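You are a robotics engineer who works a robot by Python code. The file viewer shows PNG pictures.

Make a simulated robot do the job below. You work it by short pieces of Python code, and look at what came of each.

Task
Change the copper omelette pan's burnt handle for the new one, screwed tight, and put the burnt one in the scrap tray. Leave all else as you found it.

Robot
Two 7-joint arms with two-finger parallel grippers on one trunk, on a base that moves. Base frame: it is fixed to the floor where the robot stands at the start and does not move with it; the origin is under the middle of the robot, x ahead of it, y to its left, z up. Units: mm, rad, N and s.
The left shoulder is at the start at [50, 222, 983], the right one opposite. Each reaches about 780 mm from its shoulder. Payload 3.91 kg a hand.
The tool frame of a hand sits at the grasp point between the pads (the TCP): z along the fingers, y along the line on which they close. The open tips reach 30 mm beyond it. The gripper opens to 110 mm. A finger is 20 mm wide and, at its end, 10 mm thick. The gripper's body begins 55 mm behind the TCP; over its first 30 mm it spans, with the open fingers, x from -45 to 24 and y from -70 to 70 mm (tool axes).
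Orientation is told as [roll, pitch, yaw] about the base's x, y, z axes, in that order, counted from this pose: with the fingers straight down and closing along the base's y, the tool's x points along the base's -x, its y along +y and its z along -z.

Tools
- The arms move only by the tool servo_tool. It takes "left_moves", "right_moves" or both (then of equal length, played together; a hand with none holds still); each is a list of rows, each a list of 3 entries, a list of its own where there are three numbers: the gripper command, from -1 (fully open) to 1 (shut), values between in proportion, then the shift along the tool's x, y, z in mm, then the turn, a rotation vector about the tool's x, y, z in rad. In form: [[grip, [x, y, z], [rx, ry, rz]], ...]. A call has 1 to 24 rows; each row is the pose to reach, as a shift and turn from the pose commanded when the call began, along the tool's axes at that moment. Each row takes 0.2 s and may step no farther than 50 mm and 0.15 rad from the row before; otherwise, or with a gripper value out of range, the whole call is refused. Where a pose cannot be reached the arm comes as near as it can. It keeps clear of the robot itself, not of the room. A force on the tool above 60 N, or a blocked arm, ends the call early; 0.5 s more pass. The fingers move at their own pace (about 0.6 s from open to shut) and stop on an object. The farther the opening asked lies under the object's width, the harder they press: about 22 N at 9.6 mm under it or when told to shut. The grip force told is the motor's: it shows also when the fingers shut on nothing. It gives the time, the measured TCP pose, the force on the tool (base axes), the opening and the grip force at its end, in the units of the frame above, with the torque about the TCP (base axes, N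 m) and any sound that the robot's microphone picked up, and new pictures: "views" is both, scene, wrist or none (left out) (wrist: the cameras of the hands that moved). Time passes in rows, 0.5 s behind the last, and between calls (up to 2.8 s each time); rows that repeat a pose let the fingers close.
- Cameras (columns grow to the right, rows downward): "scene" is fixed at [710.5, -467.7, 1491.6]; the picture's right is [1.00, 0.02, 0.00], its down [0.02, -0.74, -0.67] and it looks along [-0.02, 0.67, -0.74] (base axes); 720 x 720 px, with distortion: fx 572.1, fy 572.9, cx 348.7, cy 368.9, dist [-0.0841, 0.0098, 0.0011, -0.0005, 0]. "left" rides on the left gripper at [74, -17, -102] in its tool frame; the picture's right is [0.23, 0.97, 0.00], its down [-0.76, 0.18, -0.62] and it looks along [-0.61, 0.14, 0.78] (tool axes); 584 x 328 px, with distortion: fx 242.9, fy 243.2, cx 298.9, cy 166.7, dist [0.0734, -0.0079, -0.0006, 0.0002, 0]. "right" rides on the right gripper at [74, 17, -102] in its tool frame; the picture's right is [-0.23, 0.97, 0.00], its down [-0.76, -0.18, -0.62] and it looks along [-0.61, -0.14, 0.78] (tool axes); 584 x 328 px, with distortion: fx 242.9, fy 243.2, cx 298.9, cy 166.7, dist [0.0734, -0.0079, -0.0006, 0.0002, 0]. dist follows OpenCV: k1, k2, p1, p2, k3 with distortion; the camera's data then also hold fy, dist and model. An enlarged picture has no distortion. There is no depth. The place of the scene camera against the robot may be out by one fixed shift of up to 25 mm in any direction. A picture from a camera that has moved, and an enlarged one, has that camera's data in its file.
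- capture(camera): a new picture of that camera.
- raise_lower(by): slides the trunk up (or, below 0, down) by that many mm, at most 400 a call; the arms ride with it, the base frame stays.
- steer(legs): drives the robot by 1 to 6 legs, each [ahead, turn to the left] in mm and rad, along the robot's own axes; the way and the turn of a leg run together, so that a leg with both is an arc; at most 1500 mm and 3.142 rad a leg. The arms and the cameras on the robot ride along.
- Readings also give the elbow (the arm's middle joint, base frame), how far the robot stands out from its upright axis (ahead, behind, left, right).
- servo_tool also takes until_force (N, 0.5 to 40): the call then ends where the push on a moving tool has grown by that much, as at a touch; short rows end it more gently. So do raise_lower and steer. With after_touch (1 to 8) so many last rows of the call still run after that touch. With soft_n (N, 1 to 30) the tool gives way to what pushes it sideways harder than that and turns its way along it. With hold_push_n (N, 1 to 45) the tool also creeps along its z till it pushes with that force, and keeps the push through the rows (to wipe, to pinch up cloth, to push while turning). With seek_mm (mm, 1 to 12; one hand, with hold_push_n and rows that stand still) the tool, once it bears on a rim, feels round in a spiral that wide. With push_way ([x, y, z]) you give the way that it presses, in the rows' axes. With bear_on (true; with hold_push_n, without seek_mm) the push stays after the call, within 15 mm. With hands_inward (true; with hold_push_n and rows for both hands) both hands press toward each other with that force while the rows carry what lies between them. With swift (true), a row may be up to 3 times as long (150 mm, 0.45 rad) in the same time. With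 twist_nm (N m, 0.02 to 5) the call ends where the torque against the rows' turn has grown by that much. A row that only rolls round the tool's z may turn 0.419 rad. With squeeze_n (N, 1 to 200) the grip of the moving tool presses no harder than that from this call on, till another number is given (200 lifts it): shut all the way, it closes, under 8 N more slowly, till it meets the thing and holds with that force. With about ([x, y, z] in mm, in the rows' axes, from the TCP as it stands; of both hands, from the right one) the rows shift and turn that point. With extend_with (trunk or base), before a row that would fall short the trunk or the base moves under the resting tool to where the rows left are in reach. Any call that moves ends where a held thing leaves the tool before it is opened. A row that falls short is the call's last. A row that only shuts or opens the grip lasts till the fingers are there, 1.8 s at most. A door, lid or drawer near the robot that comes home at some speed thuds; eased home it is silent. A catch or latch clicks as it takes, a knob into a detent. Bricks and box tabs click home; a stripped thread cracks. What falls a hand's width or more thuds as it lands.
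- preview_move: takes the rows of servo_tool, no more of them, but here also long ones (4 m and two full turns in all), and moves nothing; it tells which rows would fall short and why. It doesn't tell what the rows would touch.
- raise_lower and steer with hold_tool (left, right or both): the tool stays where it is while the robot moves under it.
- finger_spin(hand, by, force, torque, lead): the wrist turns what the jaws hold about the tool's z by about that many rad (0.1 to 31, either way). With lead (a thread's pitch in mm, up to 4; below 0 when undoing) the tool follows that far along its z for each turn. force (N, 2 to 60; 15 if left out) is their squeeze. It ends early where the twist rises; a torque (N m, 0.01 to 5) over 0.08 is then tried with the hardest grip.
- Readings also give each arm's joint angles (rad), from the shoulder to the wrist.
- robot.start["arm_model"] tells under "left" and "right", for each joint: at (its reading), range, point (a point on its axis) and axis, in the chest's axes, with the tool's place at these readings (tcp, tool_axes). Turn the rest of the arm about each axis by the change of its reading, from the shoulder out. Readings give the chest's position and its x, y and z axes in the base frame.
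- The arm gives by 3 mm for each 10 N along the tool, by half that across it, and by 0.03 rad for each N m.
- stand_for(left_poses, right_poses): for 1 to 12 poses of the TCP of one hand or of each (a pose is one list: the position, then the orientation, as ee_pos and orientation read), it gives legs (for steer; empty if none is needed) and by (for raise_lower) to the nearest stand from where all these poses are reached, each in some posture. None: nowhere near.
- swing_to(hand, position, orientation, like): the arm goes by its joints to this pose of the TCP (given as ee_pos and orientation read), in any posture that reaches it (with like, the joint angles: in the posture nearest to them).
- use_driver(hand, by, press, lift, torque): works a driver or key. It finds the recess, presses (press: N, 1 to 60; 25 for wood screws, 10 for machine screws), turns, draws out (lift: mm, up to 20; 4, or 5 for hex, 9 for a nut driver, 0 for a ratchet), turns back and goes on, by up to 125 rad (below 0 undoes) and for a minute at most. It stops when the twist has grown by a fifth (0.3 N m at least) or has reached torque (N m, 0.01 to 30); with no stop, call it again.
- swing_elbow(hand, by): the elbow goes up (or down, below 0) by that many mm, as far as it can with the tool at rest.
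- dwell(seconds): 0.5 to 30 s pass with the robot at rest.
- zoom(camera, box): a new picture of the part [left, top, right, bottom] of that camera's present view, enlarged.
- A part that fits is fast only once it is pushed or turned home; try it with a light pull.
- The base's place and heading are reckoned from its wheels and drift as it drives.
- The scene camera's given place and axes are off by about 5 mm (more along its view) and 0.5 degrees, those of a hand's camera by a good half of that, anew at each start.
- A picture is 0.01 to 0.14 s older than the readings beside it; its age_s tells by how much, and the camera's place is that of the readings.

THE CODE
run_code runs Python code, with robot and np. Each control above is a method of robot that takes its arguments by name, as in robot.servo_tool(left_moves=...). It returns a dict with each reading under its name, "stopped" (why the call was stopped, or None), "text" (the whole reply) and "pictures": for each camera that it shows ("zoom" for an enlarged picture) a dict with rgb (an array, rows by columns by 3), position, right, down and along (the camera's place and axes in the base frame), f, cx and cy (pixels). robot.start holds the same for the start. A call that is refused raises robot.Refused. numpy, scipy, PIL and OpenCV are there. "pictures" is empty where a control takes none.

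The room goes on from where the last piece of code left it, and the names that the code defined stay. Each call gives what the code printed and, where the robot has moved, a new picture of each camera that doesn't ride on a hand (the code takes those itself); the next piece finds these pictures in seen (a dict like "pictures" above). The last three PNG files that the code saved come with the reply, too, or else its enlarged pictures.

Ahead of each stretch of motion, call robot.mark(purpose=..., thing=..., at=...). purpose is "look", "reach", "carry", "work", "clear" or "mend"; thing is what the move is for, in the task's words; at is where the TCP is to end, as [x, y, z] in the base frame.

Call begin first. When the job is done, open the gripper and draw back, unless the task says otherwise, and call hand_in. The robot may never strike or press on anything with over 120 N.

Request:
begin()

```text
The code runs in /workdir/runs/start0.
t: 0.0
left_ee_pos: [511.6, 237.9, 990.3]
left_orientation: [-0.002, 0.001, 0.004]
left_wrist_force: [-0.1, -0.5, 0.7]
left_torque: [-0.02, 0.02, -0.01]
left_finger_gap: 110.0
left_gripper_force: 0.1
left_joint angles: [1.847, 0.618, -1.342, 1.223, -1.48, 2.011, -2.489]
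left_elbow: [292.6, 378.0, 1055.2]
right_ee_pos: [382.6, -128.8, 956.4]
right_orientation: [0.0, -0.001, 0.0]
right_wrist_force: [-0.4, -0.3, -0.1]
right_torque: [0.0, 0.01, 0.01]
right_finger_gap: 110.1
right_gripper_force: 0.0
right_joint angles: [1.679, 0.602, -1.14, 1.862, -1.325, 2.011, -1.806]
right_elbow: [301.2, -375.8, 1016.2]
trunk travel left (down, up): [-225.0, 257.0]
robot x, y, heading: [-1.9, -0.5, 0.005]
stands out: [560.0, 293.0, 447.0, 444.0]
chest position: [-0.6, -1.9, 983.3]
chest axes: [[1.0, 0.0, 0.0], [0.0, 1.0, 0.0], [0.0, 0.0, 1.0]]
at 0 s; pictures: scene
```

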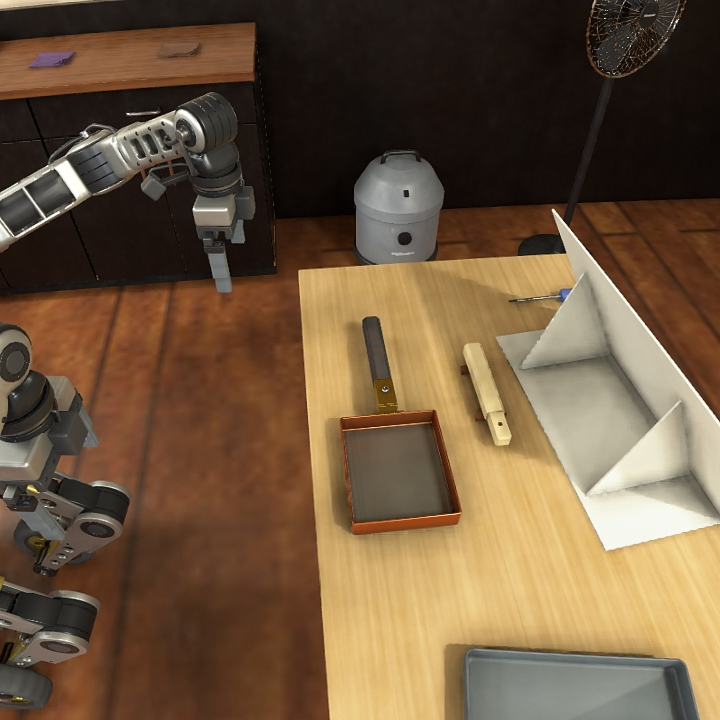

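```python
import numpy as np, json
from PIL import Image
print({k:(v if k!='pictures' and k!='text' else '') for k,v in robot.start.items()})
p=robot.start['pictures']['scene']
print({k:v for k,v in p.items() if k!='rgb'})
for i,b in enumerate([[320,300,470,450],[430,320,560,450],[480,230,620,370]]):
    r=robot.zoom(camera='scene',box=b)
    Image.fromarray(r['pictures']['zoom']['rgb']).save(f'z{i}.png')
print({k:v for k,v in r['pictures']['zoom'].items() if k!='rgb'})
```

```text
{'stopped': None, 'text': '', 't': 0.0, 'left_ee_pos': [511.6, 237.9, 990.3], 'left_orientation': [-0.002, 0.001, 0.004], 'left_wrist_force': [-0.1, -0.5, 0.7], 'left_torque': [-0.02, 0.02, -0.01], 'left_finger_gap': 110.0, 'left_gripper_force': 0.1, 'left_joint angles': [1.847, 0.618, -1.342, 1.223, -1.48, 2.011, -2.489], 'left_elbow': [292.6, 378.0, 1055.2], 'right_ee_pos': [382.6, -128.8, 956.4], 'right_orientation': [0.0, -0.001, 0.0], 'right_wrist_force': [-0.4, -0.3, -0.1], 'right_torque': [0.0, 0.01, 0.01], 'right_finger_gap': 110.1, 'right_gripper_force': 0.0, 'right_joint angles': [1.679, 0.602, -1.14, 1.862, -1.325, 2.011, -1.806], 'right_elbow': [301.2, -375.8, 1016.2], 'trunk travel left (down, up)': [-225.0, 257.0], 'robot x, y, heading': [-1.9, -0.5, 0.005], 'stands out': [560.0, 293.0, 447.0, 444.0], 'chest position': [-0.6, -1.9, 983.3], 'chest axes': [[1.0, 0.0, 0.0], [0.0, 1.0, 0.0], [0.0, 0.0, 1.0]], 'pictures': '', 'arm_model': {'left': {'at': [1.84743, 0.61767, -1.34268, 1.22313, -1.47934, 2.00992, -2.48832], 'range': [[-1.15192, 2.96706], [-0.40143, 2.56563], [-2.56563, 2.56563], [0.03491, 2.51327], [-2.86234, 2.86234], [-2.00713, 2.00713], [-3.00197, 3.00197]], 'point': [[50.0, 157.8, 0.0], [50.0, 222.2, 0.0], [120.0, 273.9, 19.9], [293.0, 378.7, 73.7], [370.8, 344.4, 114.5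], [511.7, 236.8, 197.8], [511.7, 236.8, 142.8]], 'axis': [[0.0, -1.0, 0.0], [-0.2731, 0.0, 0.962], [-0.7843, -0.5791, -0.2226], [0.3919, -0.1843, -0.9013], [-0.7193, 0.5494, -0.4251], [0.6069, 0.7948, 0.0001], [-0.0001, -0.0001, 1.0]], 'slides': [False, False, False, False, False, False, False], 'tcp': [511.7, 236.8, 7.8], 'tool_axes': [[-1.0, -0.0011, -0.0001], [-0.0011, 1.0, 0.0001], [0.0001, 0.0001, -1.0]]}, 'right': {'at': [1.67831, 0.60249, -1.1397, 1.86296, -1.32505, 2.00992, -1.80642], 'range': [[-1.15192, 2.96706], [-0.40143, 2.56563], [-2.56563, 2.56563], [0.03491, 2.51327], [-2.86234, 2.86234], [-2.00713, 2.00713], [-3.00197, 3.00197]], 'point': [[50.0, -157.8, 0.0], [50.0, -222.2, 0.0], [123.1, -272.8, 7.9], [303.1, -375.9, 35.7], [341.0, -301.4, 79.3], [382.4, -129.0, 162.6], [382.4, -129.0, 107.6]], 'axis': [[0.0, -1.0, 0.0], [0.1072, 0.0, -0.9942], [0.8192, -0.5667, 0.0884], [-0.3329, -0.3443, 0.8779], [0.2113, 0.8801, 0.4253], [-0.9724, 0.2334, 0.0], [0.0, 0.0001, -1.0]], 'slides': [False, False, False, False, False, False, False], 'tcp': [382.4, -129.0, -27.4], 'tool_axes': [[-1.0, 0.0, 0.0], [0.0, 1.0, 0.0001], [0.0, 0.0001, -1.0]]}}}
{'position': array([ 710.5, -467.7, 1491.6]), 'right': array([0.9997, 0.0246, 0.    ]), 'down': array([ 0.0182, -0.7411, -0.6712]), 'along': array([-0.0165,  0.671 , -0.7413]), 'f': 572.1, 'cx': 348.7, 'cy': 368.9, 'fy': 572.9, 'dist': array([-0.0841,  0.0098,  0.0011, -0.0005,  0.    ]), 'model': 'radial', 'age_s': 0.033}
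{'position': array([ 710.5, -467.7, 1491.6]), 'right': array([0.9997, 0.0246, 0.    ]), 'down': array([ 0.0182, -0.7411, -0.6712]), 'along': array([-0.0165,  0.671 , -0.7413]), 'f': 2812.6, 'cx': -648.7, 'cy': 707.4, 'age_s': 0.033}
at 0 s; pictures: z0.png, z1.png, z2.png
```

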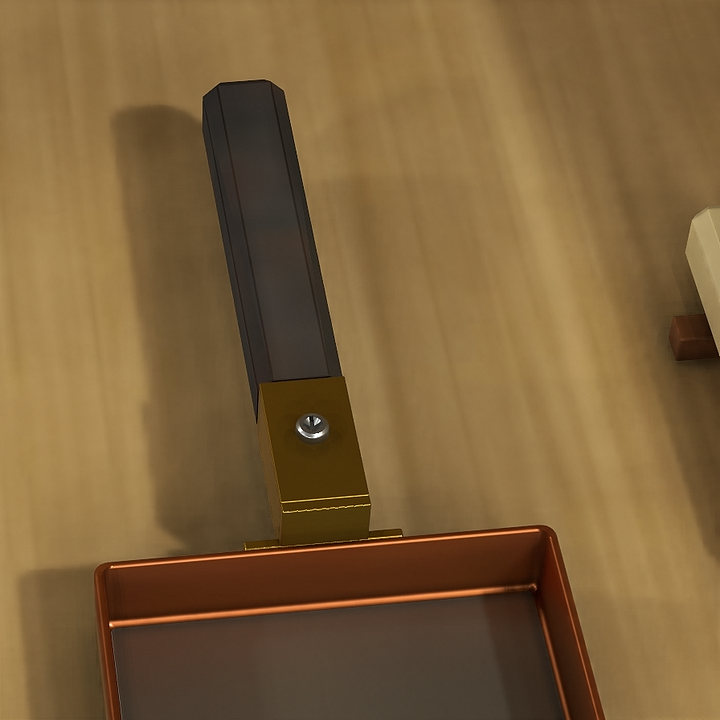

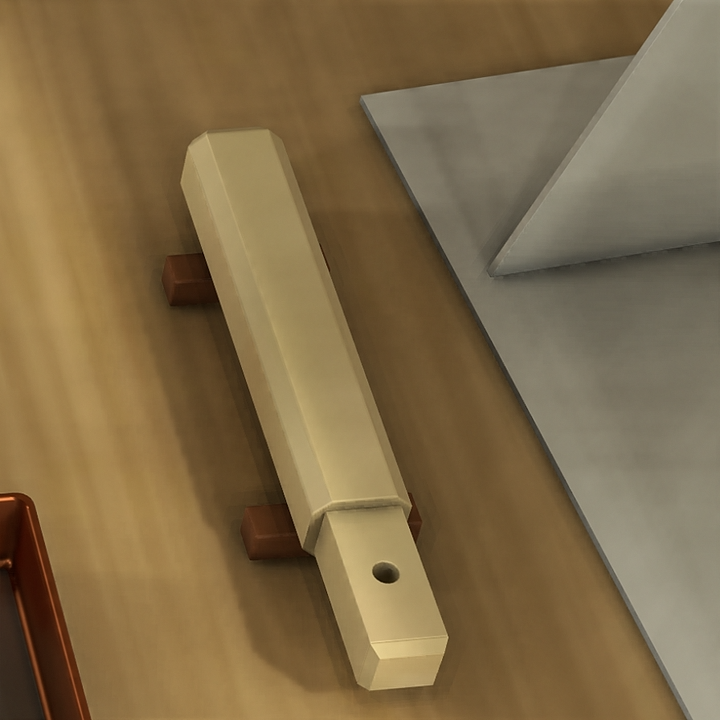

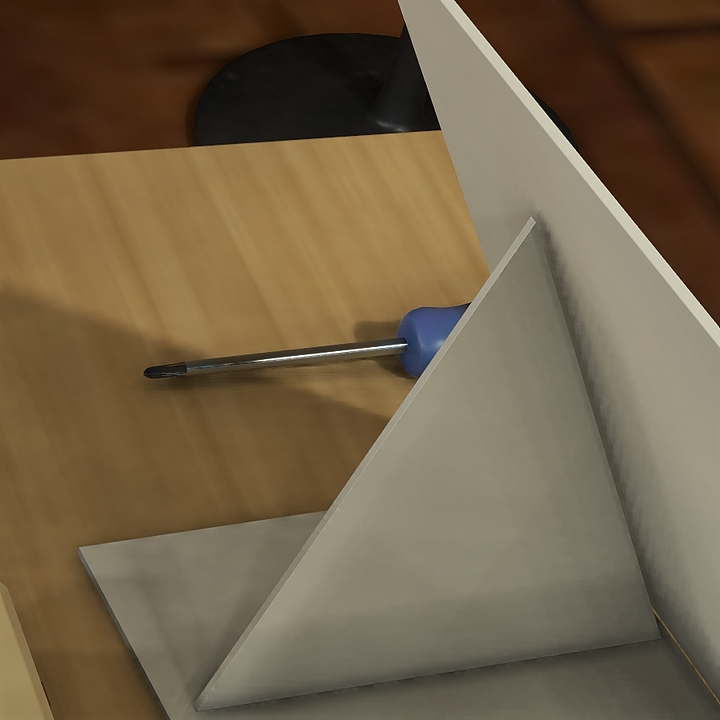

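```python
for c in ['left','right']:
    r=robot.capture(camera=c)
    Image.fromarray(r['pictures'][c]['rgb']).resize((1168,656)).save(f'{c}.png')
    print({k:v for k,v in r['pictures'][c].items() if k!='rgb'})
r=robot.zoom(camera='scene',box=[360,365,410,415]);Image.fromarray(r['pictures']['zoom']['rgb']).save(f'z0.png')
```

```text
{'position': array([ 438.1,  220.2, 1092.7]), 'right': array([-0.2288,  0.9735,  0.0014]), 'down': array([0.7615, 0.178 , 0.6233]), 'along': array([ 0.6065,  0.1437, -0.782 ]), 'f': 242.9, 'cx': 298.9, 'cy': 166.7, 'fy': 243.2, 'dist': array([ 0.0734, -0.0079, -0.0006,  0.0002,  0.    ]), 'model': 'radial', 'age_s': 0.048}
{'position': array([ 308.8, -111.6, 1056.8]), 'right': array([2.273e-01, 9.738e-01, 4.000e-04]), 'down': array([ 0.7625, -0.1781,  0.6219]), 'along': array([ 0.6057, -0.1411, -0.7831]), 'f': 242.9, 'cx': 298.9, 'cy': 166.7, 'fy': 243.2, 'dist': array([ 0.0734, -0.0079, -0.0006,  0.0002,  0.    ]), 'model': 'radial', 'age_s': 0.051}
at 0 s; pictures: left.png, right.png, z0.png
```

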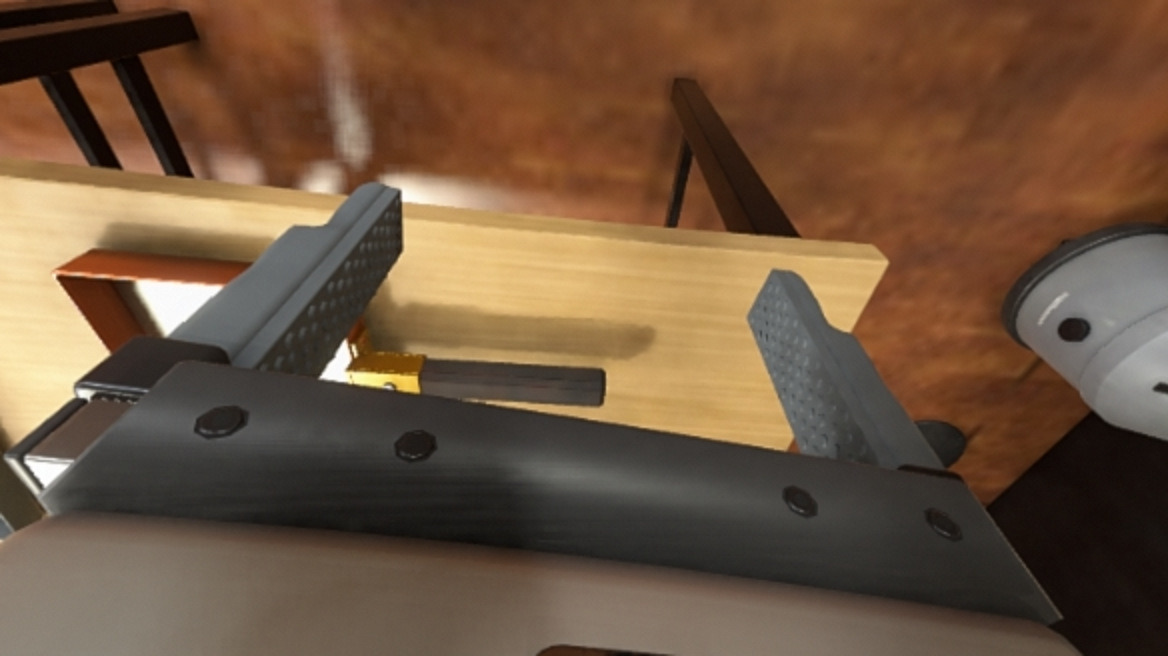

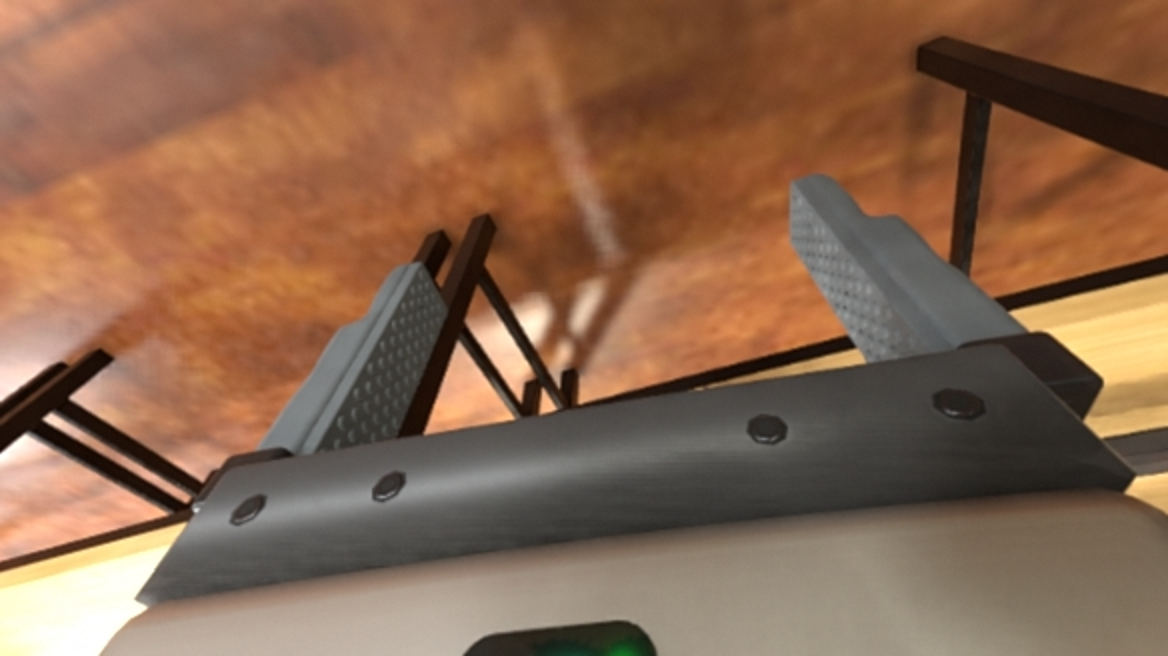

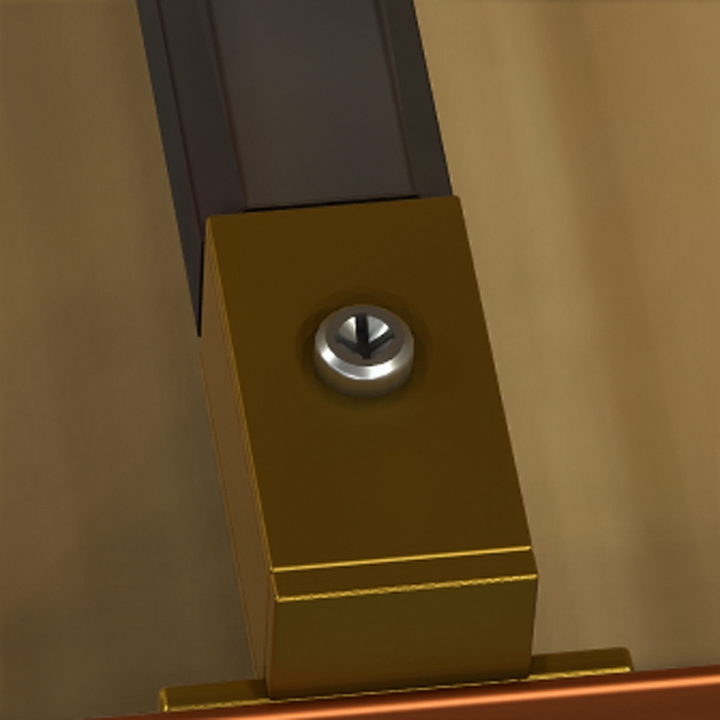

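```python
import cv2
from scipy.spatial.transform import Rotation as Rot
np.set_printoptions(precision=1,suppress=True,linewidth=150)
def ray(p,u,v):
    fy=p.get('fy',p['f'])
    K=np.array([[p['f'],0,p['cx']],[0,fy,p['cy']],[0,0,1.]])
    d=np.array(p.get('dist',np.zeros(5)),float)
    n=cv2.undistortPointsIter(np.array([[[u,v]]],float),K,d,None,None,(3,50,1e-9))[0,0]
    w=n[0]*np.array(p['right'])+n[1]*np.array(p['down'])+np.array(p['along'])
    return np.array(p['position'],float),w/np.linalg.norm(w)
def onz(p,u,v,z):
    o,w=ray(p,u,v); return o+w*(z-o[2])/w[2]
def proj(p,X):
    X=np.atleast_2d(np.array(X,float))-p['position']
    C=np.stack([X@p['right'],X@p['down'],X@p['along']],1)
    fy=p.get('fy',p['f'])
    K=np.array([[p['f'],0,p['cx']],[0,fy,p['cy']],[0,0,1.]])
    return cv2.projectPoints(C,np.zeros(3),np.zeros(3),K,np.array(p.get('dist',np.zeros(5)),float))[0][:,0]
def tri(*obs):
    A=np.zeros((3,3));b=np.zeros(3);rs=[]
    for p,u,v in obs:
        o,w=ray(p,u,v);M=np.eye(3)-np.outer(w,w);A+=M;b+=M@o;rs.append((o,M))
    X=np.linalg.solve(A,b)
    return X,[round(float(np.linalg.norm(M@(X-o))),1) for o,M in rs]
def Z(cam,box,name=None):
    p=robot.zoom(camera=cam,box=[int(x) for x in box])['pictures']['zoom']
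    if name: Image.fromarray(p['rgb']).save(name+'.png')
    return p
def C(cam,name=None,s=2):
    p=robot.capture(camera=cam)['pictures'][cam]
    if name:
        im=Image.fromarray(p['rgb']); im.resize((im.width*s,im.height*s),Image.LANCZOS).save(name+'.png')
    return p
S0=robot.start['pictures']['scene']
L0=C('left')
print(tri((S0,299,270),(L0,444,131)))
zl=Z('left',[150,140,320,235],'zl')
zl2=Z('left',[20,100,190,195],'zl2')
zs=Z('scene',[320,300,470,450])
print(zl['rgb'].shape)
```

```text
(array([583.3, 494.1, 740.8]), [2.9, 2.9])
(327, 584, 3)
at 0 s; pictures: zl.png, zl2.png
```

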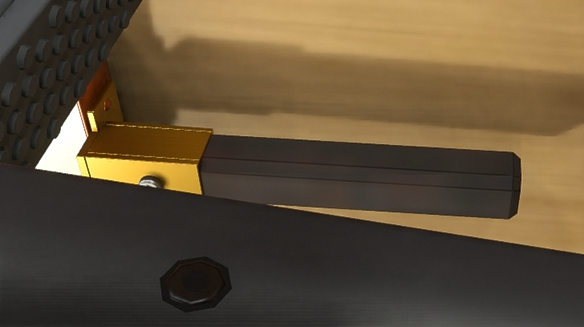

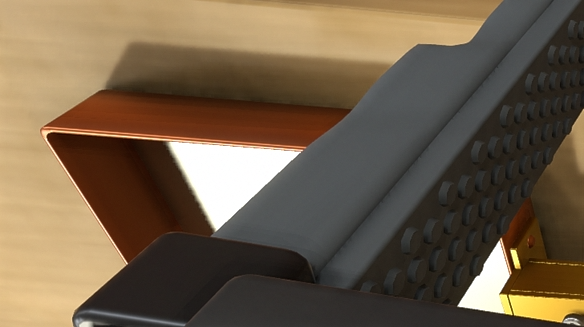

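```python
print('screw',tri((zs,312,424),(zl,150,183)))
print('socket top, outer -x corner',tri((zs,258,383),(zl,201,162)))
print('socket top, inner -x corner',tri((zs,281,502),(zl,84,155)))
print('handle end top -x',tri((zs,219,83),(zl,520,191)))
print('handle end top -x',tri((zs,204,96),(zl,520,174)))
zp=Z('scene',[330,400,480,550],'zp')
print('pan corner',tri((S0,353,525),(zl2,42,130)))
Z('scene',[440,540,720,720],'zt')
Z('scene',[480,190,720,560],'zw')
```

```text
screw (array([755. , 118. , 802.3]), [1.7, 1.7])
socket top, outer -x corner (array([738.2, 140.2, 798.2]), [2.8, 2.8])
socket top, inner -x corner (array([745. ,  87.2, 799.9]), [2.3, 2.3])
handle end top -x (array([724.4, 292.9, 795.5]), [3.6, 3.6])
handle end top -x (array([718.8, 291.7, 789.6]), [3.4, 3.4])
pan corner (array([ 710.1, -106.5,  781.6]), [3.1, 3.1])
at 0 s; pictures: zp.png, zt.png, zw.png
```

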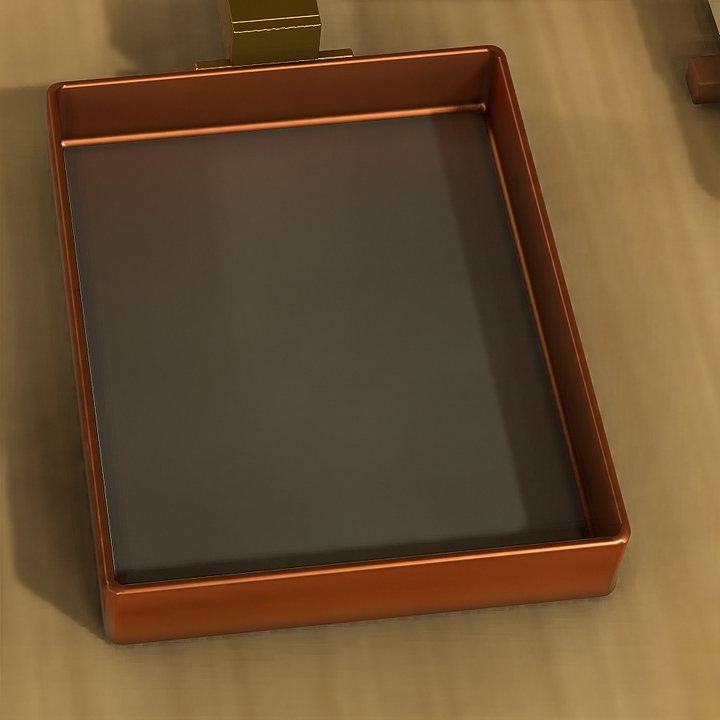

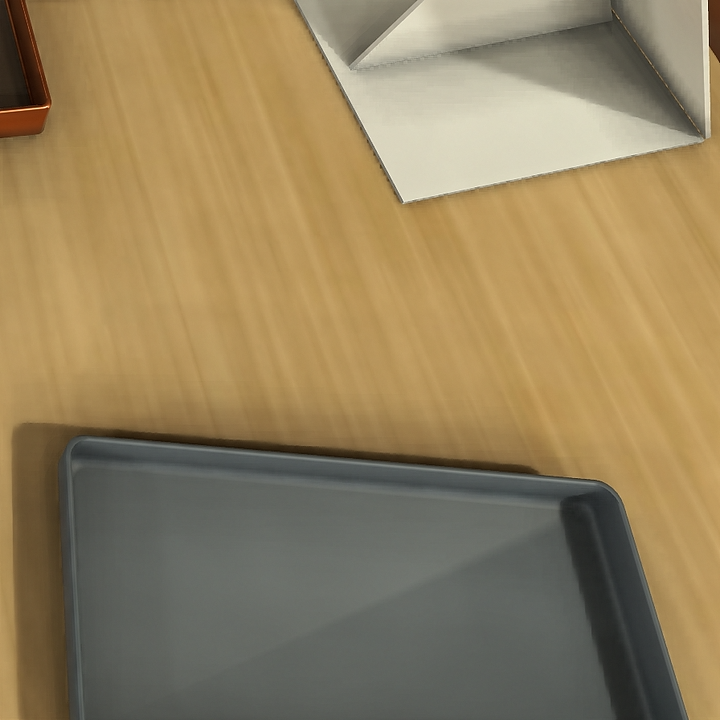

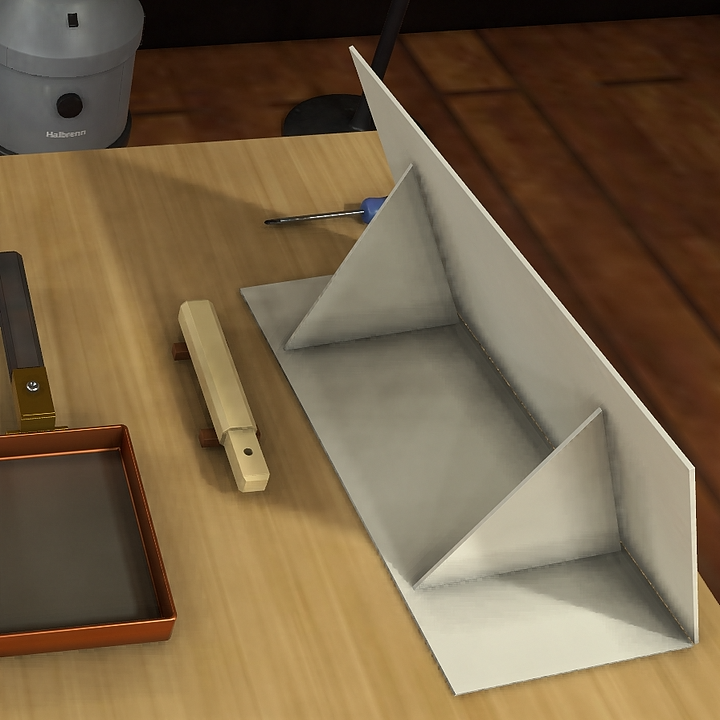

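```python
zw=Z('scene',[480,190,720,560]); zd=Z('scene',[480,230,620,370]); zn=Z('scene',[430,320,560,450])
T=746
for n,(u,v) in dict(base1=(241,289),base2=(456,694),base3=(697,642)).items(): print(n,onz(zw,u,v,T))
print('table',onz(S0,299,270,T),onz(S0,329,719,T),onz(S0,565,254,T),onz(zw,719,605,T))
print('driver tip',onz(zd,144,372,T+10),'neck',onz(zd,405,345,T+14))
for h in (950,1000,1050): print('wall top',h,onz(zw,352,46,h),onz(zw,693,468,h))
print('new handle',onz(zn,240,130,T+38),onz(zn,365,500,T+38),onz(zn,386,572,T+35),onz(zn,410,640,T+35))
print('rests',onz(zn,170,305,T),onz(zn,250,559,T))
print('tray',onz(S0,467,649,T+25),onz(S0,685,660,T+25),onz(S0,464,719,T+25))
print('pan',[onz(zp,u,v,782) for u,v in [(50,84),(500,45),(631,540),(104,592)]], onz(zp,110,644,T))
z=Z('scene',[500,270,590,330],'zd')
```

```text
base1 [967.2 294.5 746. ]
base2 [1061.3 -124.2  746. ]
base3 [1255.4  -78.4  746. ]
table [583.1 483.4 746. ] [ 684.7 -337.5  746. ] [1159.8  558.5  746. ] [1286.   -46.6  746. ]
driver tip [1003.2  384.8  756. ] neck [1107.9  399.   760. ]
wall top 950 [1047.6  409.5  950. ] [1155.   -66.5  950. ]
wall top 1000 [1016.5  328.5 1000. ] [1114.  -103.5 1000. ]
wall top 1050 [ 985.3  247.5 1050. ] [1073.  -140.6 1050. ]
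new handle [912.  239.7 784. ] [929.6  89.9 784. ] [932.6  66.4 781. ] [935.6  43.  781. ]
rests [890.6 197.8 746. ] [903.6  96.6 746. ]
tray [ 847.2 -263.2  771. ] [1112.  -277.9  771. ] [ 836.5 -339.4  771. ]
pan [array([684.3,  71.9, 782. ]), array([833. ,  91.8, 782. ]), array([856.7, -87.8, 782. ]), array([ 705.8, -107.7,  782. ])] [ 707.7 -105.8  746. ]
at 0 s; pictures: zd.png
```

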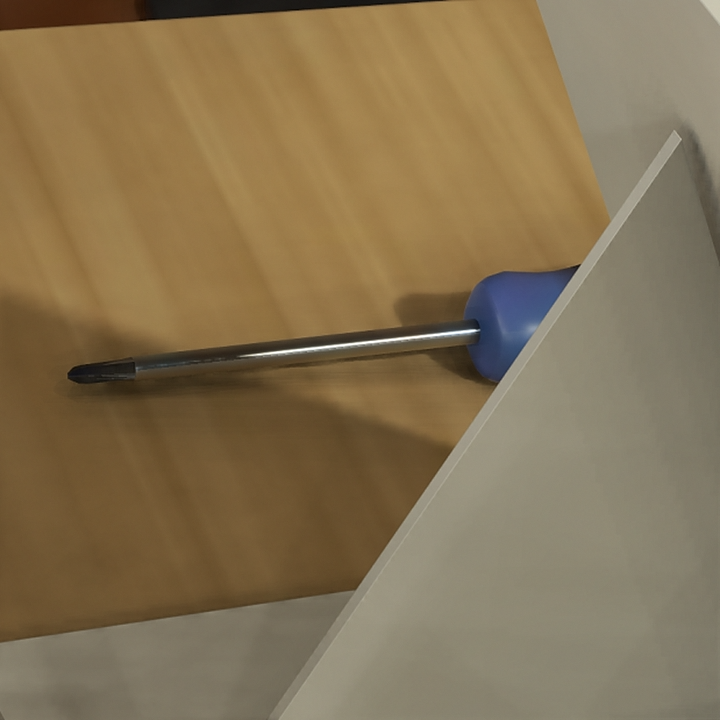

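```python
R0=C('right')
for n,(u,v) in dict(leg=(342,41),leg2=(95,10),leg3=(55,2),vac=(505,160)).items(): print('L',n,onz(L0,u,v,0))
for n,(u,v) in dict(leg=(464,25),a=(241,108),b=(218,116),c=(52,177),d=(30,183),e=(285,186),f=(266,192)).items(): print('R',n,onz(R0,u,v,0))
print('vac',onz(S0,397,262,100),'fan',onz(S0,548,245,20),'sideboard',onz(S0,275,273,0),onz(S0,0,295,0))
print('wheels',onz(S0,45,572,0),onz(S0,25,708,0),'knees',[onz(S0,128,500,z) for z in (200,300,400)],[onz(S0,98,615,z) for z in (200,300,400)])
Z('scene',[0,400,240,720],'zb')
Z('scene',[485,405,520,440],'zh')
Z('right',[0,0,584,328],'zr')
```

```text
L leg [618.8 442.    0. ]
L leg2 [ 745.8 -468.8    0. ]
L leg3 [ 756.8 -592.6    0. ]
L vac [ 987.9 1494.     0. ]
R leg [618.1 439.3   0. ]
R a [ 727.8 -484.3    0. ]
R b [ 742.1 -604.7    0. ]
R c [  892.2 -1619.3     0. ]
R d [  903.3 -1759.9     0. ]
R e [1249.5 -415.4    0. ]
R f [1270.9 -539.9    0. ]
vac [ 857.1 1368.   100. ] fan [1536.3 1620.5   20. ] sideboard [ 357.2 1413.     0. ] [-774.9 1260.3    0. ]
wheels [-133.6  115.6    0. ] [ -64.8 -220.5    0. ] knees [array([128.7, 236.4, 200. ]), array([173.8, 181.9, 300. ]), array([218.8, 127.4, 400. ])] [array([138.1, -55. , 200. ]), array([182.5, -87. , 300. ]), array([ 226.8, -118.9,  400. ])]
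at 0 s; pictures: zb.png, zh.png, zr.png
```

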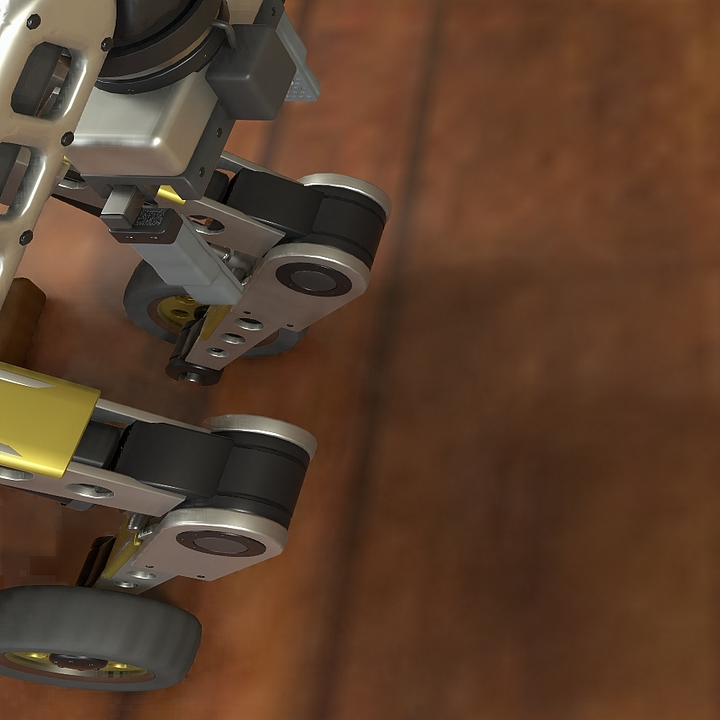

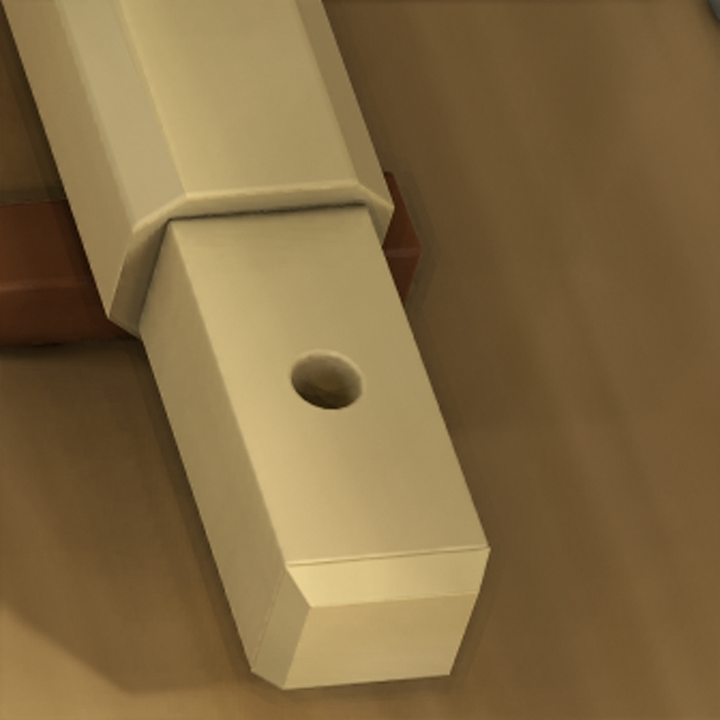

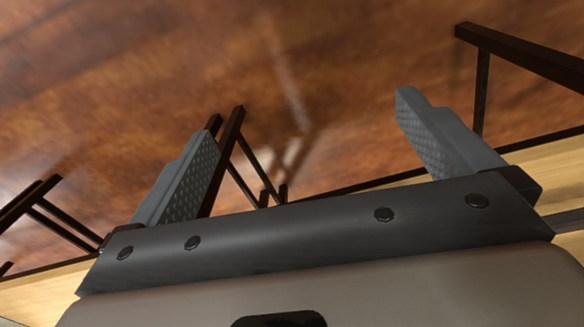

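```python
from scipy.optimize import least_squares
from scipy.spatial.transform import Slerp
AM=robot.start['arm_model']
RD=np.diag([-1.,1,-1])
def o2R(o): return Rot.from_euler('xyz',o).as_matrix()@RD
def R2o(R): return Rot.from_matrix(R@RD).as_euler('xyz')
def rv(v): return Rot.from_rotvec(v).as_matrix()
def unit(v): v=np.array(v,float); return v/np.linalg.norm(v)
def Rzx(z,x):
    z=unit(z); x=np.array(x,float); x=unit(x-z*(x@z)); return np.stack([x,np.cross(z,x),z],1)
def fk(h,q):
    m=AM[h];R=np.eye(3);t=np.zeros(3);pts=[]
    for i in range(7):
        P=np.array(m['point'][i]);pts.append(R@P+t)
        Ri=rv(unit(m['axis'][i])*(q[i]-m['at'][i]))
        t=R@(P-Ri@P)+t;R=R@Ri
    return R@np.array(m['tcp'])+t,R@np.array(m['tool_axes']).T,pts
def chest(st): # st=(x,y,heading,z)
    return np.array([st[0],st[1],st[3]]),rv([0,0,st[2]])
def ik(h,P,R,st,q0=None,n=1,seed=0):
    c,Rc=chest(st);p=Rc.T@(np.array(P)-c);r=Rc.T@R
    lo,hi=np.array(AM[h]['range']).T
    rng=np.random.default_rng(seed);out=[]
    for k in range(n):
        qs=np.clip(q0 if (k==0 and q0 is not None) else rng.uniform(lo,hi),lo+.02,hi-.02)
        def f(q):
            a,b,_=fk(h,q)
            return np.r_[a-p,200*Rot.from_matrix(b.T@r).as_rotvec(),0.3*(q-qs)]
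        s=least_squares(f,qs,bounds=(lo+.01,hi-.01),max_nfev=60)
        e=np.linalg.norm(s.fun[:6]);el=Rc@fk(h,s.x)[2][3]+c
        out.append((e,s.x,el))
    return sorted(out,key=lambda a:a[0])
last=dict(robot.start)
def pose(h): return np.array(last[h+'_ee_pos'],float),o2R(last[h+'_orientation'])
def row(P0,R0_,P,R,g): return [float(g),[float(a) for a in R0_.T@(np.array(P)-P0)],[float(a) for a in Rot.from_matrix(R0_.T@R).as_rotvec()]]
for h in ('left','right'):
    q=np.array(AM[h]['at']);q[3]=0.035;a,b,pts=fk(h,q);print(h,np.linalg.norm(pts[5]-pts[1]))
P0,Rr=pose('right')
for tgt in ([200,0,740],[130,0,740],[60,0,740],[130,-150,740],[60,-200,740]):
    r=robot.preview_move(right_moves=[row(P0,Rr,tgt,Rr,1)])
    print(tgt,r['text'])
print([k for k in r])
```

```text
left 586.2606566133744
right 586.208907666174
[200, 0, 740] every row is in reach
[130, 0, 740] right hand would fall short: row 1 (row 1: the arm would meet the robot's body; short by 57.0 mm and 0.0 rad; no clear posture reaches the last pose from here; it does with the base -100.0 mm ahead and 0.0 to the left; it does with the tool turned by [-0.192, 0.192, 0.0] rad about the base axes; with extend_with the robot looks for a place from which the rows are in reach)
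[60, 0, 740] right hand would fall short: row 1 (row 1: the arm would meet the robot's body; short by 183.0 mm and 0.0 rad; no clear posture reaches the last pose from here; it does with the base -200.0 mm ahead and 0.0 to the left; with extend_with the robot looks for a place from which the rows are in reach)
[130, -150, 740] right hand would fall short: row 1 (row 1: joint 4 at its end (1 is at the shoulder); short by 156.0 mm and 0.0 rad; no clear posture reaches the last pose from here; it does with the base -100.0 mm ahead and 0.0 to the left and the trunk moved by 150.0; with extend_with the robot looks for a place from which the rows are in reach)
[60, -200, 740] right hand would fall short: row 1 (row 1: joint 4 at its end (1 is at the shoulder); short by 230.0 mm and 0.0 rad; no clear posture reaches the last pose from here; it does with the base -200.0 mm ahead and 0.0 to the left and the trunk moved by -150.0; with extend_with the robot looks for a place from which the rows are in reach)
['stopped', 'text', 'right hand would fall short', 'pictures']
at 0 s; pictures: scene
```

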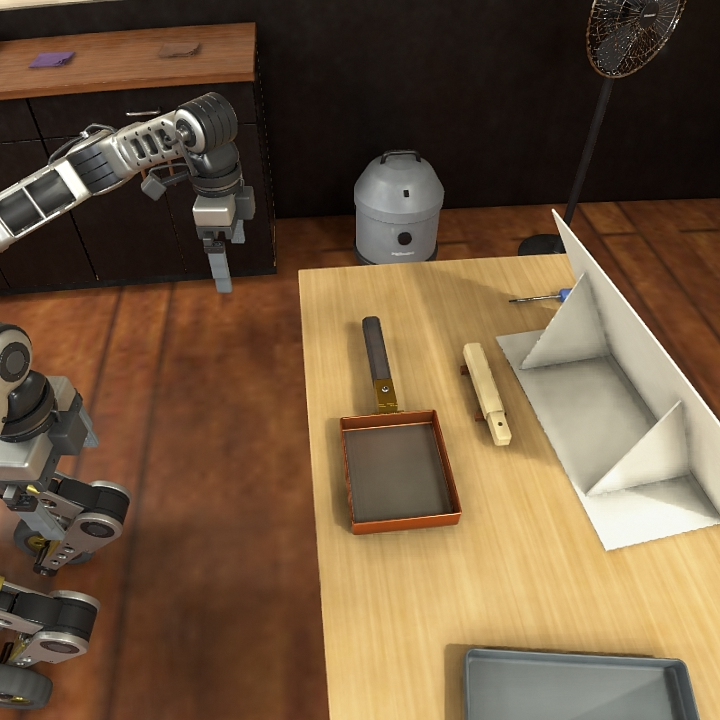

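```python
np.set_printoptions(precision=2,suppress=True,linewidth=170)
up=np.array([0,0,1.])
def tiltR(d,t,cam_top=True):
    d=unit([d[0],d[1],0]); z=d*np.sin(t)-up*np.cos(t); x=d*np.cos(t)+up*np.sin(t)
    return Rzx(z,x if cam_top else -x)
dD=unit([104.7,14.2,0]); dH=unit([0.133,-0.991,0])
def marg(h,q):
    lo,hi=np.array(AM[h]['range']).T; return float(np.min(np.minimum(q-lo,hi-q)))
def best(h,P,R,st,n=8):
    o=[a for a in ik(h,P,R,st,n=n) if a[0]<3]
    if not o: return None
    return max(o,key=lambda a:marg(h,a[1]))
import time
for st in [(420,-10,-0.3),(420,40,-0.2),(400,20,-0.35)]:
    print('stand',st)
    for nm,h,P,R,z in [('drv45','left',[1112,399,775],tiltR(dD,.785),983),('drv35','left',[1115,399,777],tiltR(dD,.61),983),
        ('hold30','left',[741,185,795],tiltR(dH,.52),1100),('new30','left',[924,135,780],tiltR(dH,.52),1100),
        ('tray','left',[930,-310,800],tiltR([.6,-.8,0],.52),1100),('tray','left',[930,-310,800],tiltR([.6,-.8,0],.52),1000),
        ('screw','right',[755,118,980],tiltR([-1,0,0],0),1100),('screw','right',[755,118,980],tiltR([0,-1,0],0),1100)]:
        b=best(h,P,R,st+(z,),n=6)
        print(' ',nm,z,None if b is None else (b[1],round(marg(h,b[1]),2),b[2].round(0)))
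```

```text
stand (420, -10, -0.3)
  drv45 983 (array([ 0.49,  0.85,  0.1 ,  1.3 , -2.53,  1.16,  0.15]), 0.33, array([704., 371., 821.]))
  drv35 983 (array([ 0.69,  0.86, -0.01,  1.13, -2.51,  1.33,  0.09]), 0.35, array([733., 361., 845.]))
  hold30 1100 (array([-0.66,  0.71,  0.44,  2.37, -1.9 ,  1.43, -0.87]), 0.14, array([478., 415., 916.]))
  new30 1100 (array([ 0.26,  0.85, -0.27,  1.73, -1.86,  1.38, -0.85]), 0.63, array([666., 377., 912.]))
  tray 1100 (array([ 1.03, -0.27, -0.97,  0.76, -2.58,  1.12,  0.24]), 0.13, array([742.,  22., 964.]))
  tray 1000 (array([ 1.29, -0.18, -1.18,  0.92, -2.25,  1.25,  0.39]), 0.22, array([780.,  36., 928.]))
  screw 1100 None
  screw 1100 None
stand (420, 40, -0.2)
  drv45 983 (array([ 0.72,  0.84, -0.37,  1.3 , -2.52,  1.11,  0.4 ]), 0.34, array([702., 431., 843.]))
  drv35 983 (array([ 0.88,  0.79, -0.41,  1.14, -2.46,  1.28,  0.29]), 0.4, array([729., 413., 860.]))
  hold30 1100 (array([-0.27,  0.94, -0.09,  2.37, -2.  ,  1.3 , -0.58]), 0.15, array([533., 488., 924.]))
  new30 1100 (array([ 0.43,  0.5 , -0.31,  1.64, -2.12,  1.56, -0.85]), 0.45, array([665., 358., 868.]))
  tray 1100 None
  tray 1000 None
  screw 1100 None
  screw 1100 (array([ 2.5 , -0.39, -2.15,  1.5 , -0.41,  1.01,  2.6 ]), 0.01, array([ 618.,  -95., 1308.]))
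stand (400, 20, -0.35)
  drv45 983 (array([ 0.5 ,  0.85,  0.1 ,  1.29, -2.58,  1.17,  0.2 ]), 0.28, array([704., 384., 821.]))
  drv35 983 (array([ 0.69,  0.85, -0.01,  1.13, -2.55,  1.33,  0.14]), 0.32, array([732., 374., 845.]))
  hold30 1100 (array([-0.61,  0.76,  0.37,  2.37, -1.94,  1.39, -0.76]), 0.14, array([496., 444., 915.]))
  new30 1100 (array([ 0.31,  0.83, -0.29,  1.69, -1.89,  1.37, -0.81]), 0.64, array([672., 387., 910.]))
  tray 1100 (array([ 1.18, -0.39, -0.96,  0.37, -2.47,  0.96,  0.13]), 0.01, array([ 716.,    4., 1007.]))
  tray 1000 (array([ 1.35, -0.27, -1.17,  0.64, -2.21,  1.16,  0.29]), 0.14, array([751.,  26., 947.]))
  screw 1100 None
  screw 1100 None
at 0 s; pictures: none, as the robot has not moved
```

```python
def upd(r,show=True):
    global last
    last.update({k:v for k,v in r.items() if k not in('pictures',)})
    if show: print(r['text'])
    return r
robot.mark(purpose='reach',thing='screwdriver',at=[1112,399,775])
r=upd(robot.steer(legs=[[100,0.155],[332,-0.01]]))
L1=C('left','left');R1=C('right','right');S1=C('scene','scene',1)
```

```text
t: 3.1
left_ee_pos: [909.4, 361.7, 991.5]
left_orientation: [-0.001, 0.0, 0.14]
left_wrist_force: [-0.1, 0.5, -0.4]
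left_torque: [0.03, 0.02, 0.02]
left_finger_gap: 110.0
left_gripper_force: 0.1
left_joint angles: [1.848, 0.618, -1.342, 1.222, -1.48, 2.011, -2.489]
left_elbow: [673.2, 469.9, 1057.7]
right_ee_pos: [831.4, -18.2, 954.7]
right_orientation: [-0.001, 0.0, 0.138]
right_wrist_force: [-0.1, -0.1, 0.0]
right_torque: [0.01, -0.01, 0.01]
right_finger_gap: 110.1
right_gripper_force: 0.1
right_joint angles: [1.679, 0.6, -1.14, 1.862, -1.325, 2.011, -1.805]
right_elbow: [785.6, -274.4, 1016.6]
trunk travel left (down, up): [-225.0, 257.0]
robot x, y, heading: [434.7, 56.1, 0.144]
stands out: [560.0, 293.0, 446.0, 443.0]
chest position: [436.8, 56.6, 983.6]
chest axes: [[0.9903, 0.1386, -0.0001], [-0.1386, 0.9903, 0.0], [0.0001, 0.0, 1.0]]
at 3 s; pictures: scene, left.png, right.png, scene.png
```

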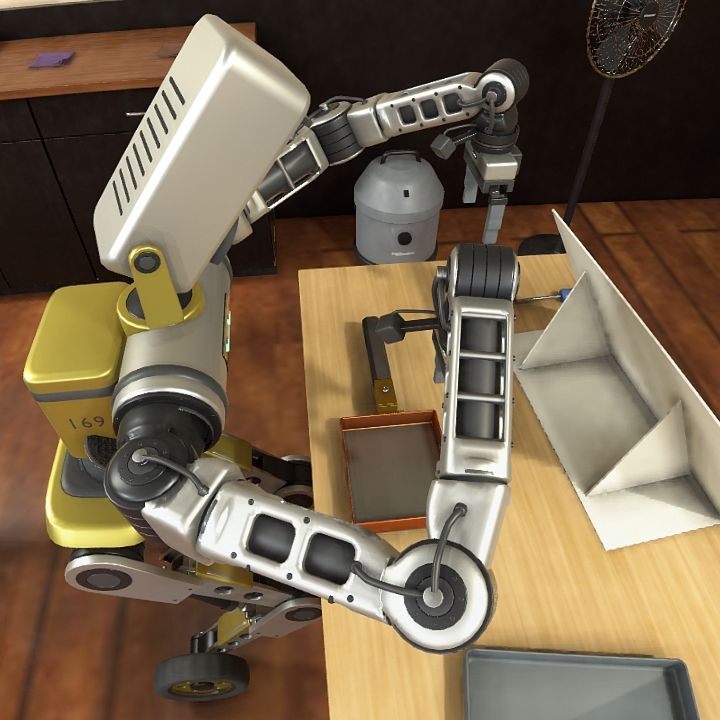

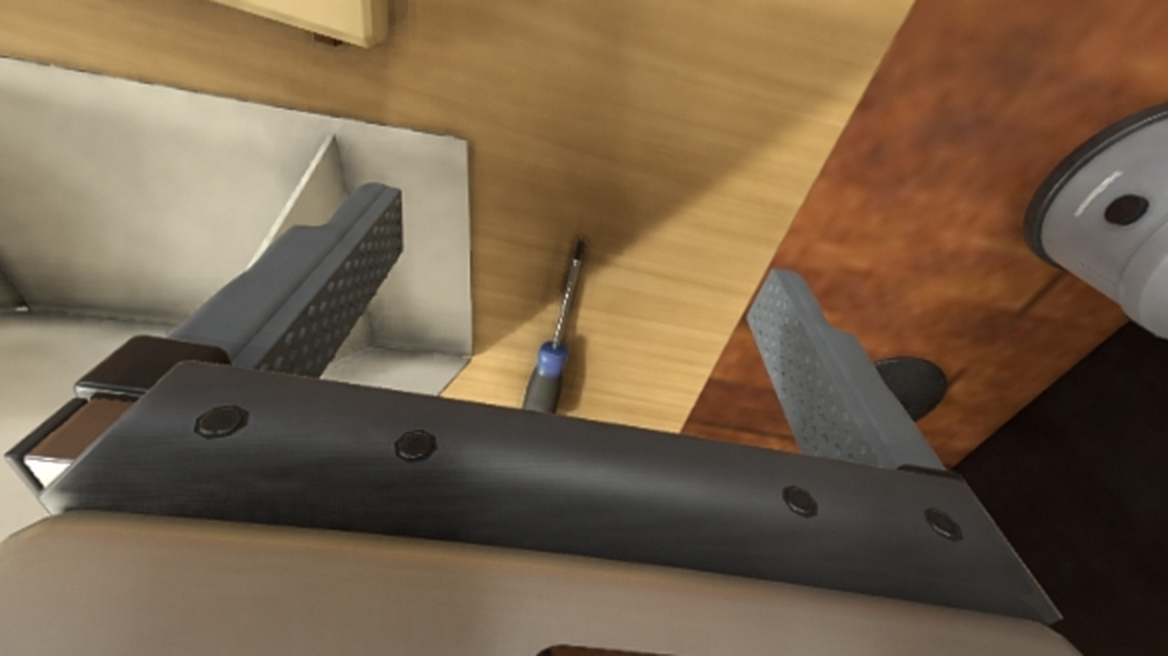

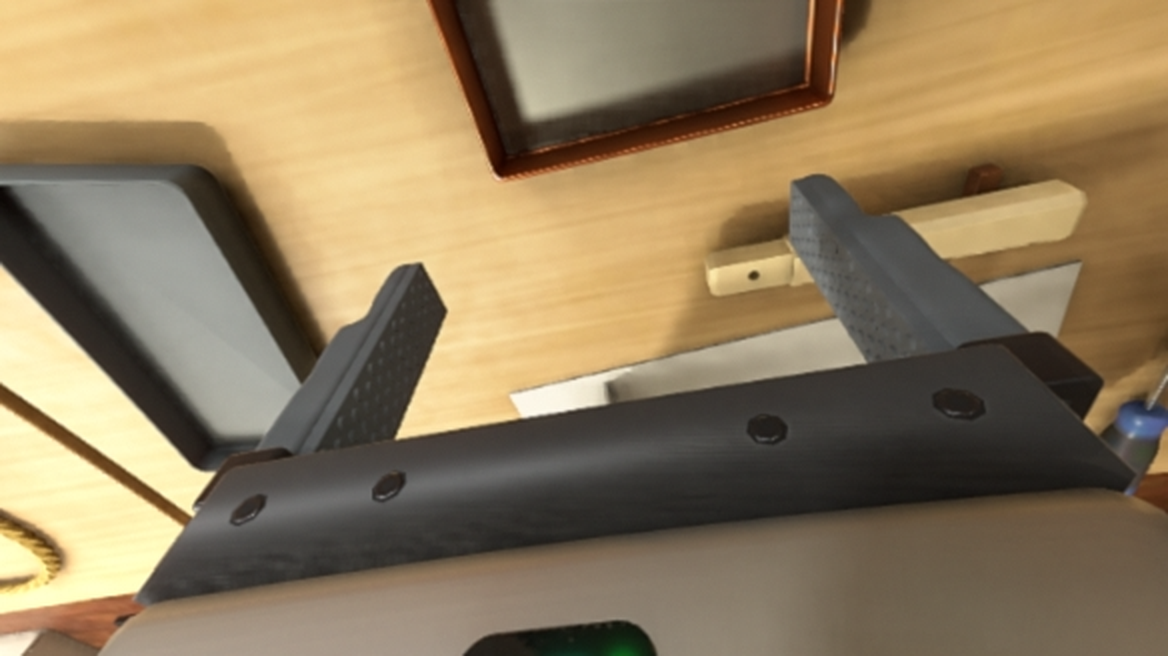

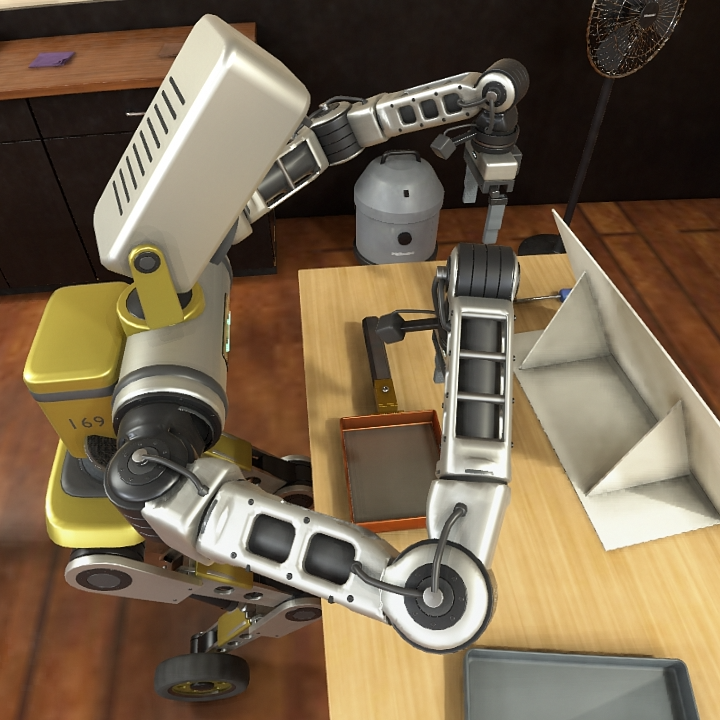

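```python
l1d=Z('left',[200,110,370,215],'a')
r1h=Z('right',[340,60,560,184],'b')
r1d=Z('right',[500,170,584,260],'c')
```

```text
at 3 s; pictures: a.png, b.png, c.png
```

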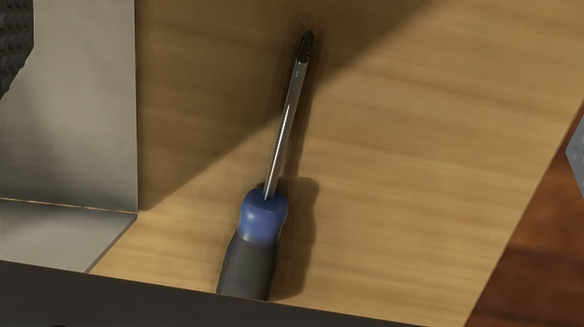

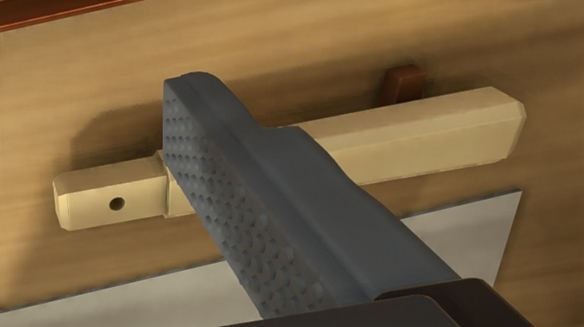

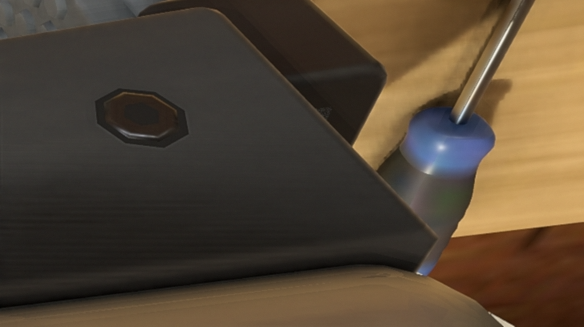

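```python
np.set_printoptions(precision=1)
print('tip',tri((zd,144,372),(l1d,310,31)))
print('neck',tri((zd,405,345),(l1d,268,197)),tri((l1d,268,197),(r1d,459,120)),tri((zd,405,345),(r1d,459,120)))
print('base corner',tri((zw,241,289),(L1,233.3,70)),tri((r1h,521,189),(L1,233.3,70)),tri((zw,241,289),(r1h,521,189)))
print('base near',tri((zw,456,694),(R1,255,197)))
print('hole',tri((zn,386,572),(r1h,116,204)))
print('pan',tri((zp,631,540),(R1,250,89.5)),tri((zp,500,45),(R1,416,51.5)))
print('back corner',onz(l1d,137,212,750))
print('handle rear',onz(l1d,243,297,768), onz(r1d,425,272,765))
print('tray',[onz(R1,u/2,v/2,770) for u,v in [(190,182),(205,470),(0,185)]])
```

```text
tip (array([1006.2,  386.6,  755.9]), [2.8, 2.8])
neck (array([1109.4,  398.8,  762.2]), [2.5, 2.5]) (array([1102.4,  398.6,  769.2]), [3.5, 3.5]) (array([1110.2,  408.5,  756.5]), [3.6, 3.6])
base corner (array([968. , 290.3, 751. ]), [2.4, 2.4]) (array([963.3, 292.4, 759. ]), [4.1, 4.1]) (array([970.7, 307.5, 738.4]), [3.7, 3.7])
base near (array([1064.9, -121.2,  743.1]), [2.3, 2.3])
hole (array([937.5,  75.3, 772.6]), [2.7, 2.7])
pan (array([860.2, -80.4, 768.7]), [0.8, 0.8]) (array([838.4, 110.3, 759.7]), [1.7, 1.7])
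back corner [1162.   332.8  750. ]
handle rear [1190.9  409.2  768. ] [1222.7  450.1  765. ]
tray [array([ 850. , -259.1,  770. ]), array([1111.6, -407.6,  770. ]), array([ 845.8, -362.1,  770. ])]
at 3 s; pictures: none, as the robot has not moved
```

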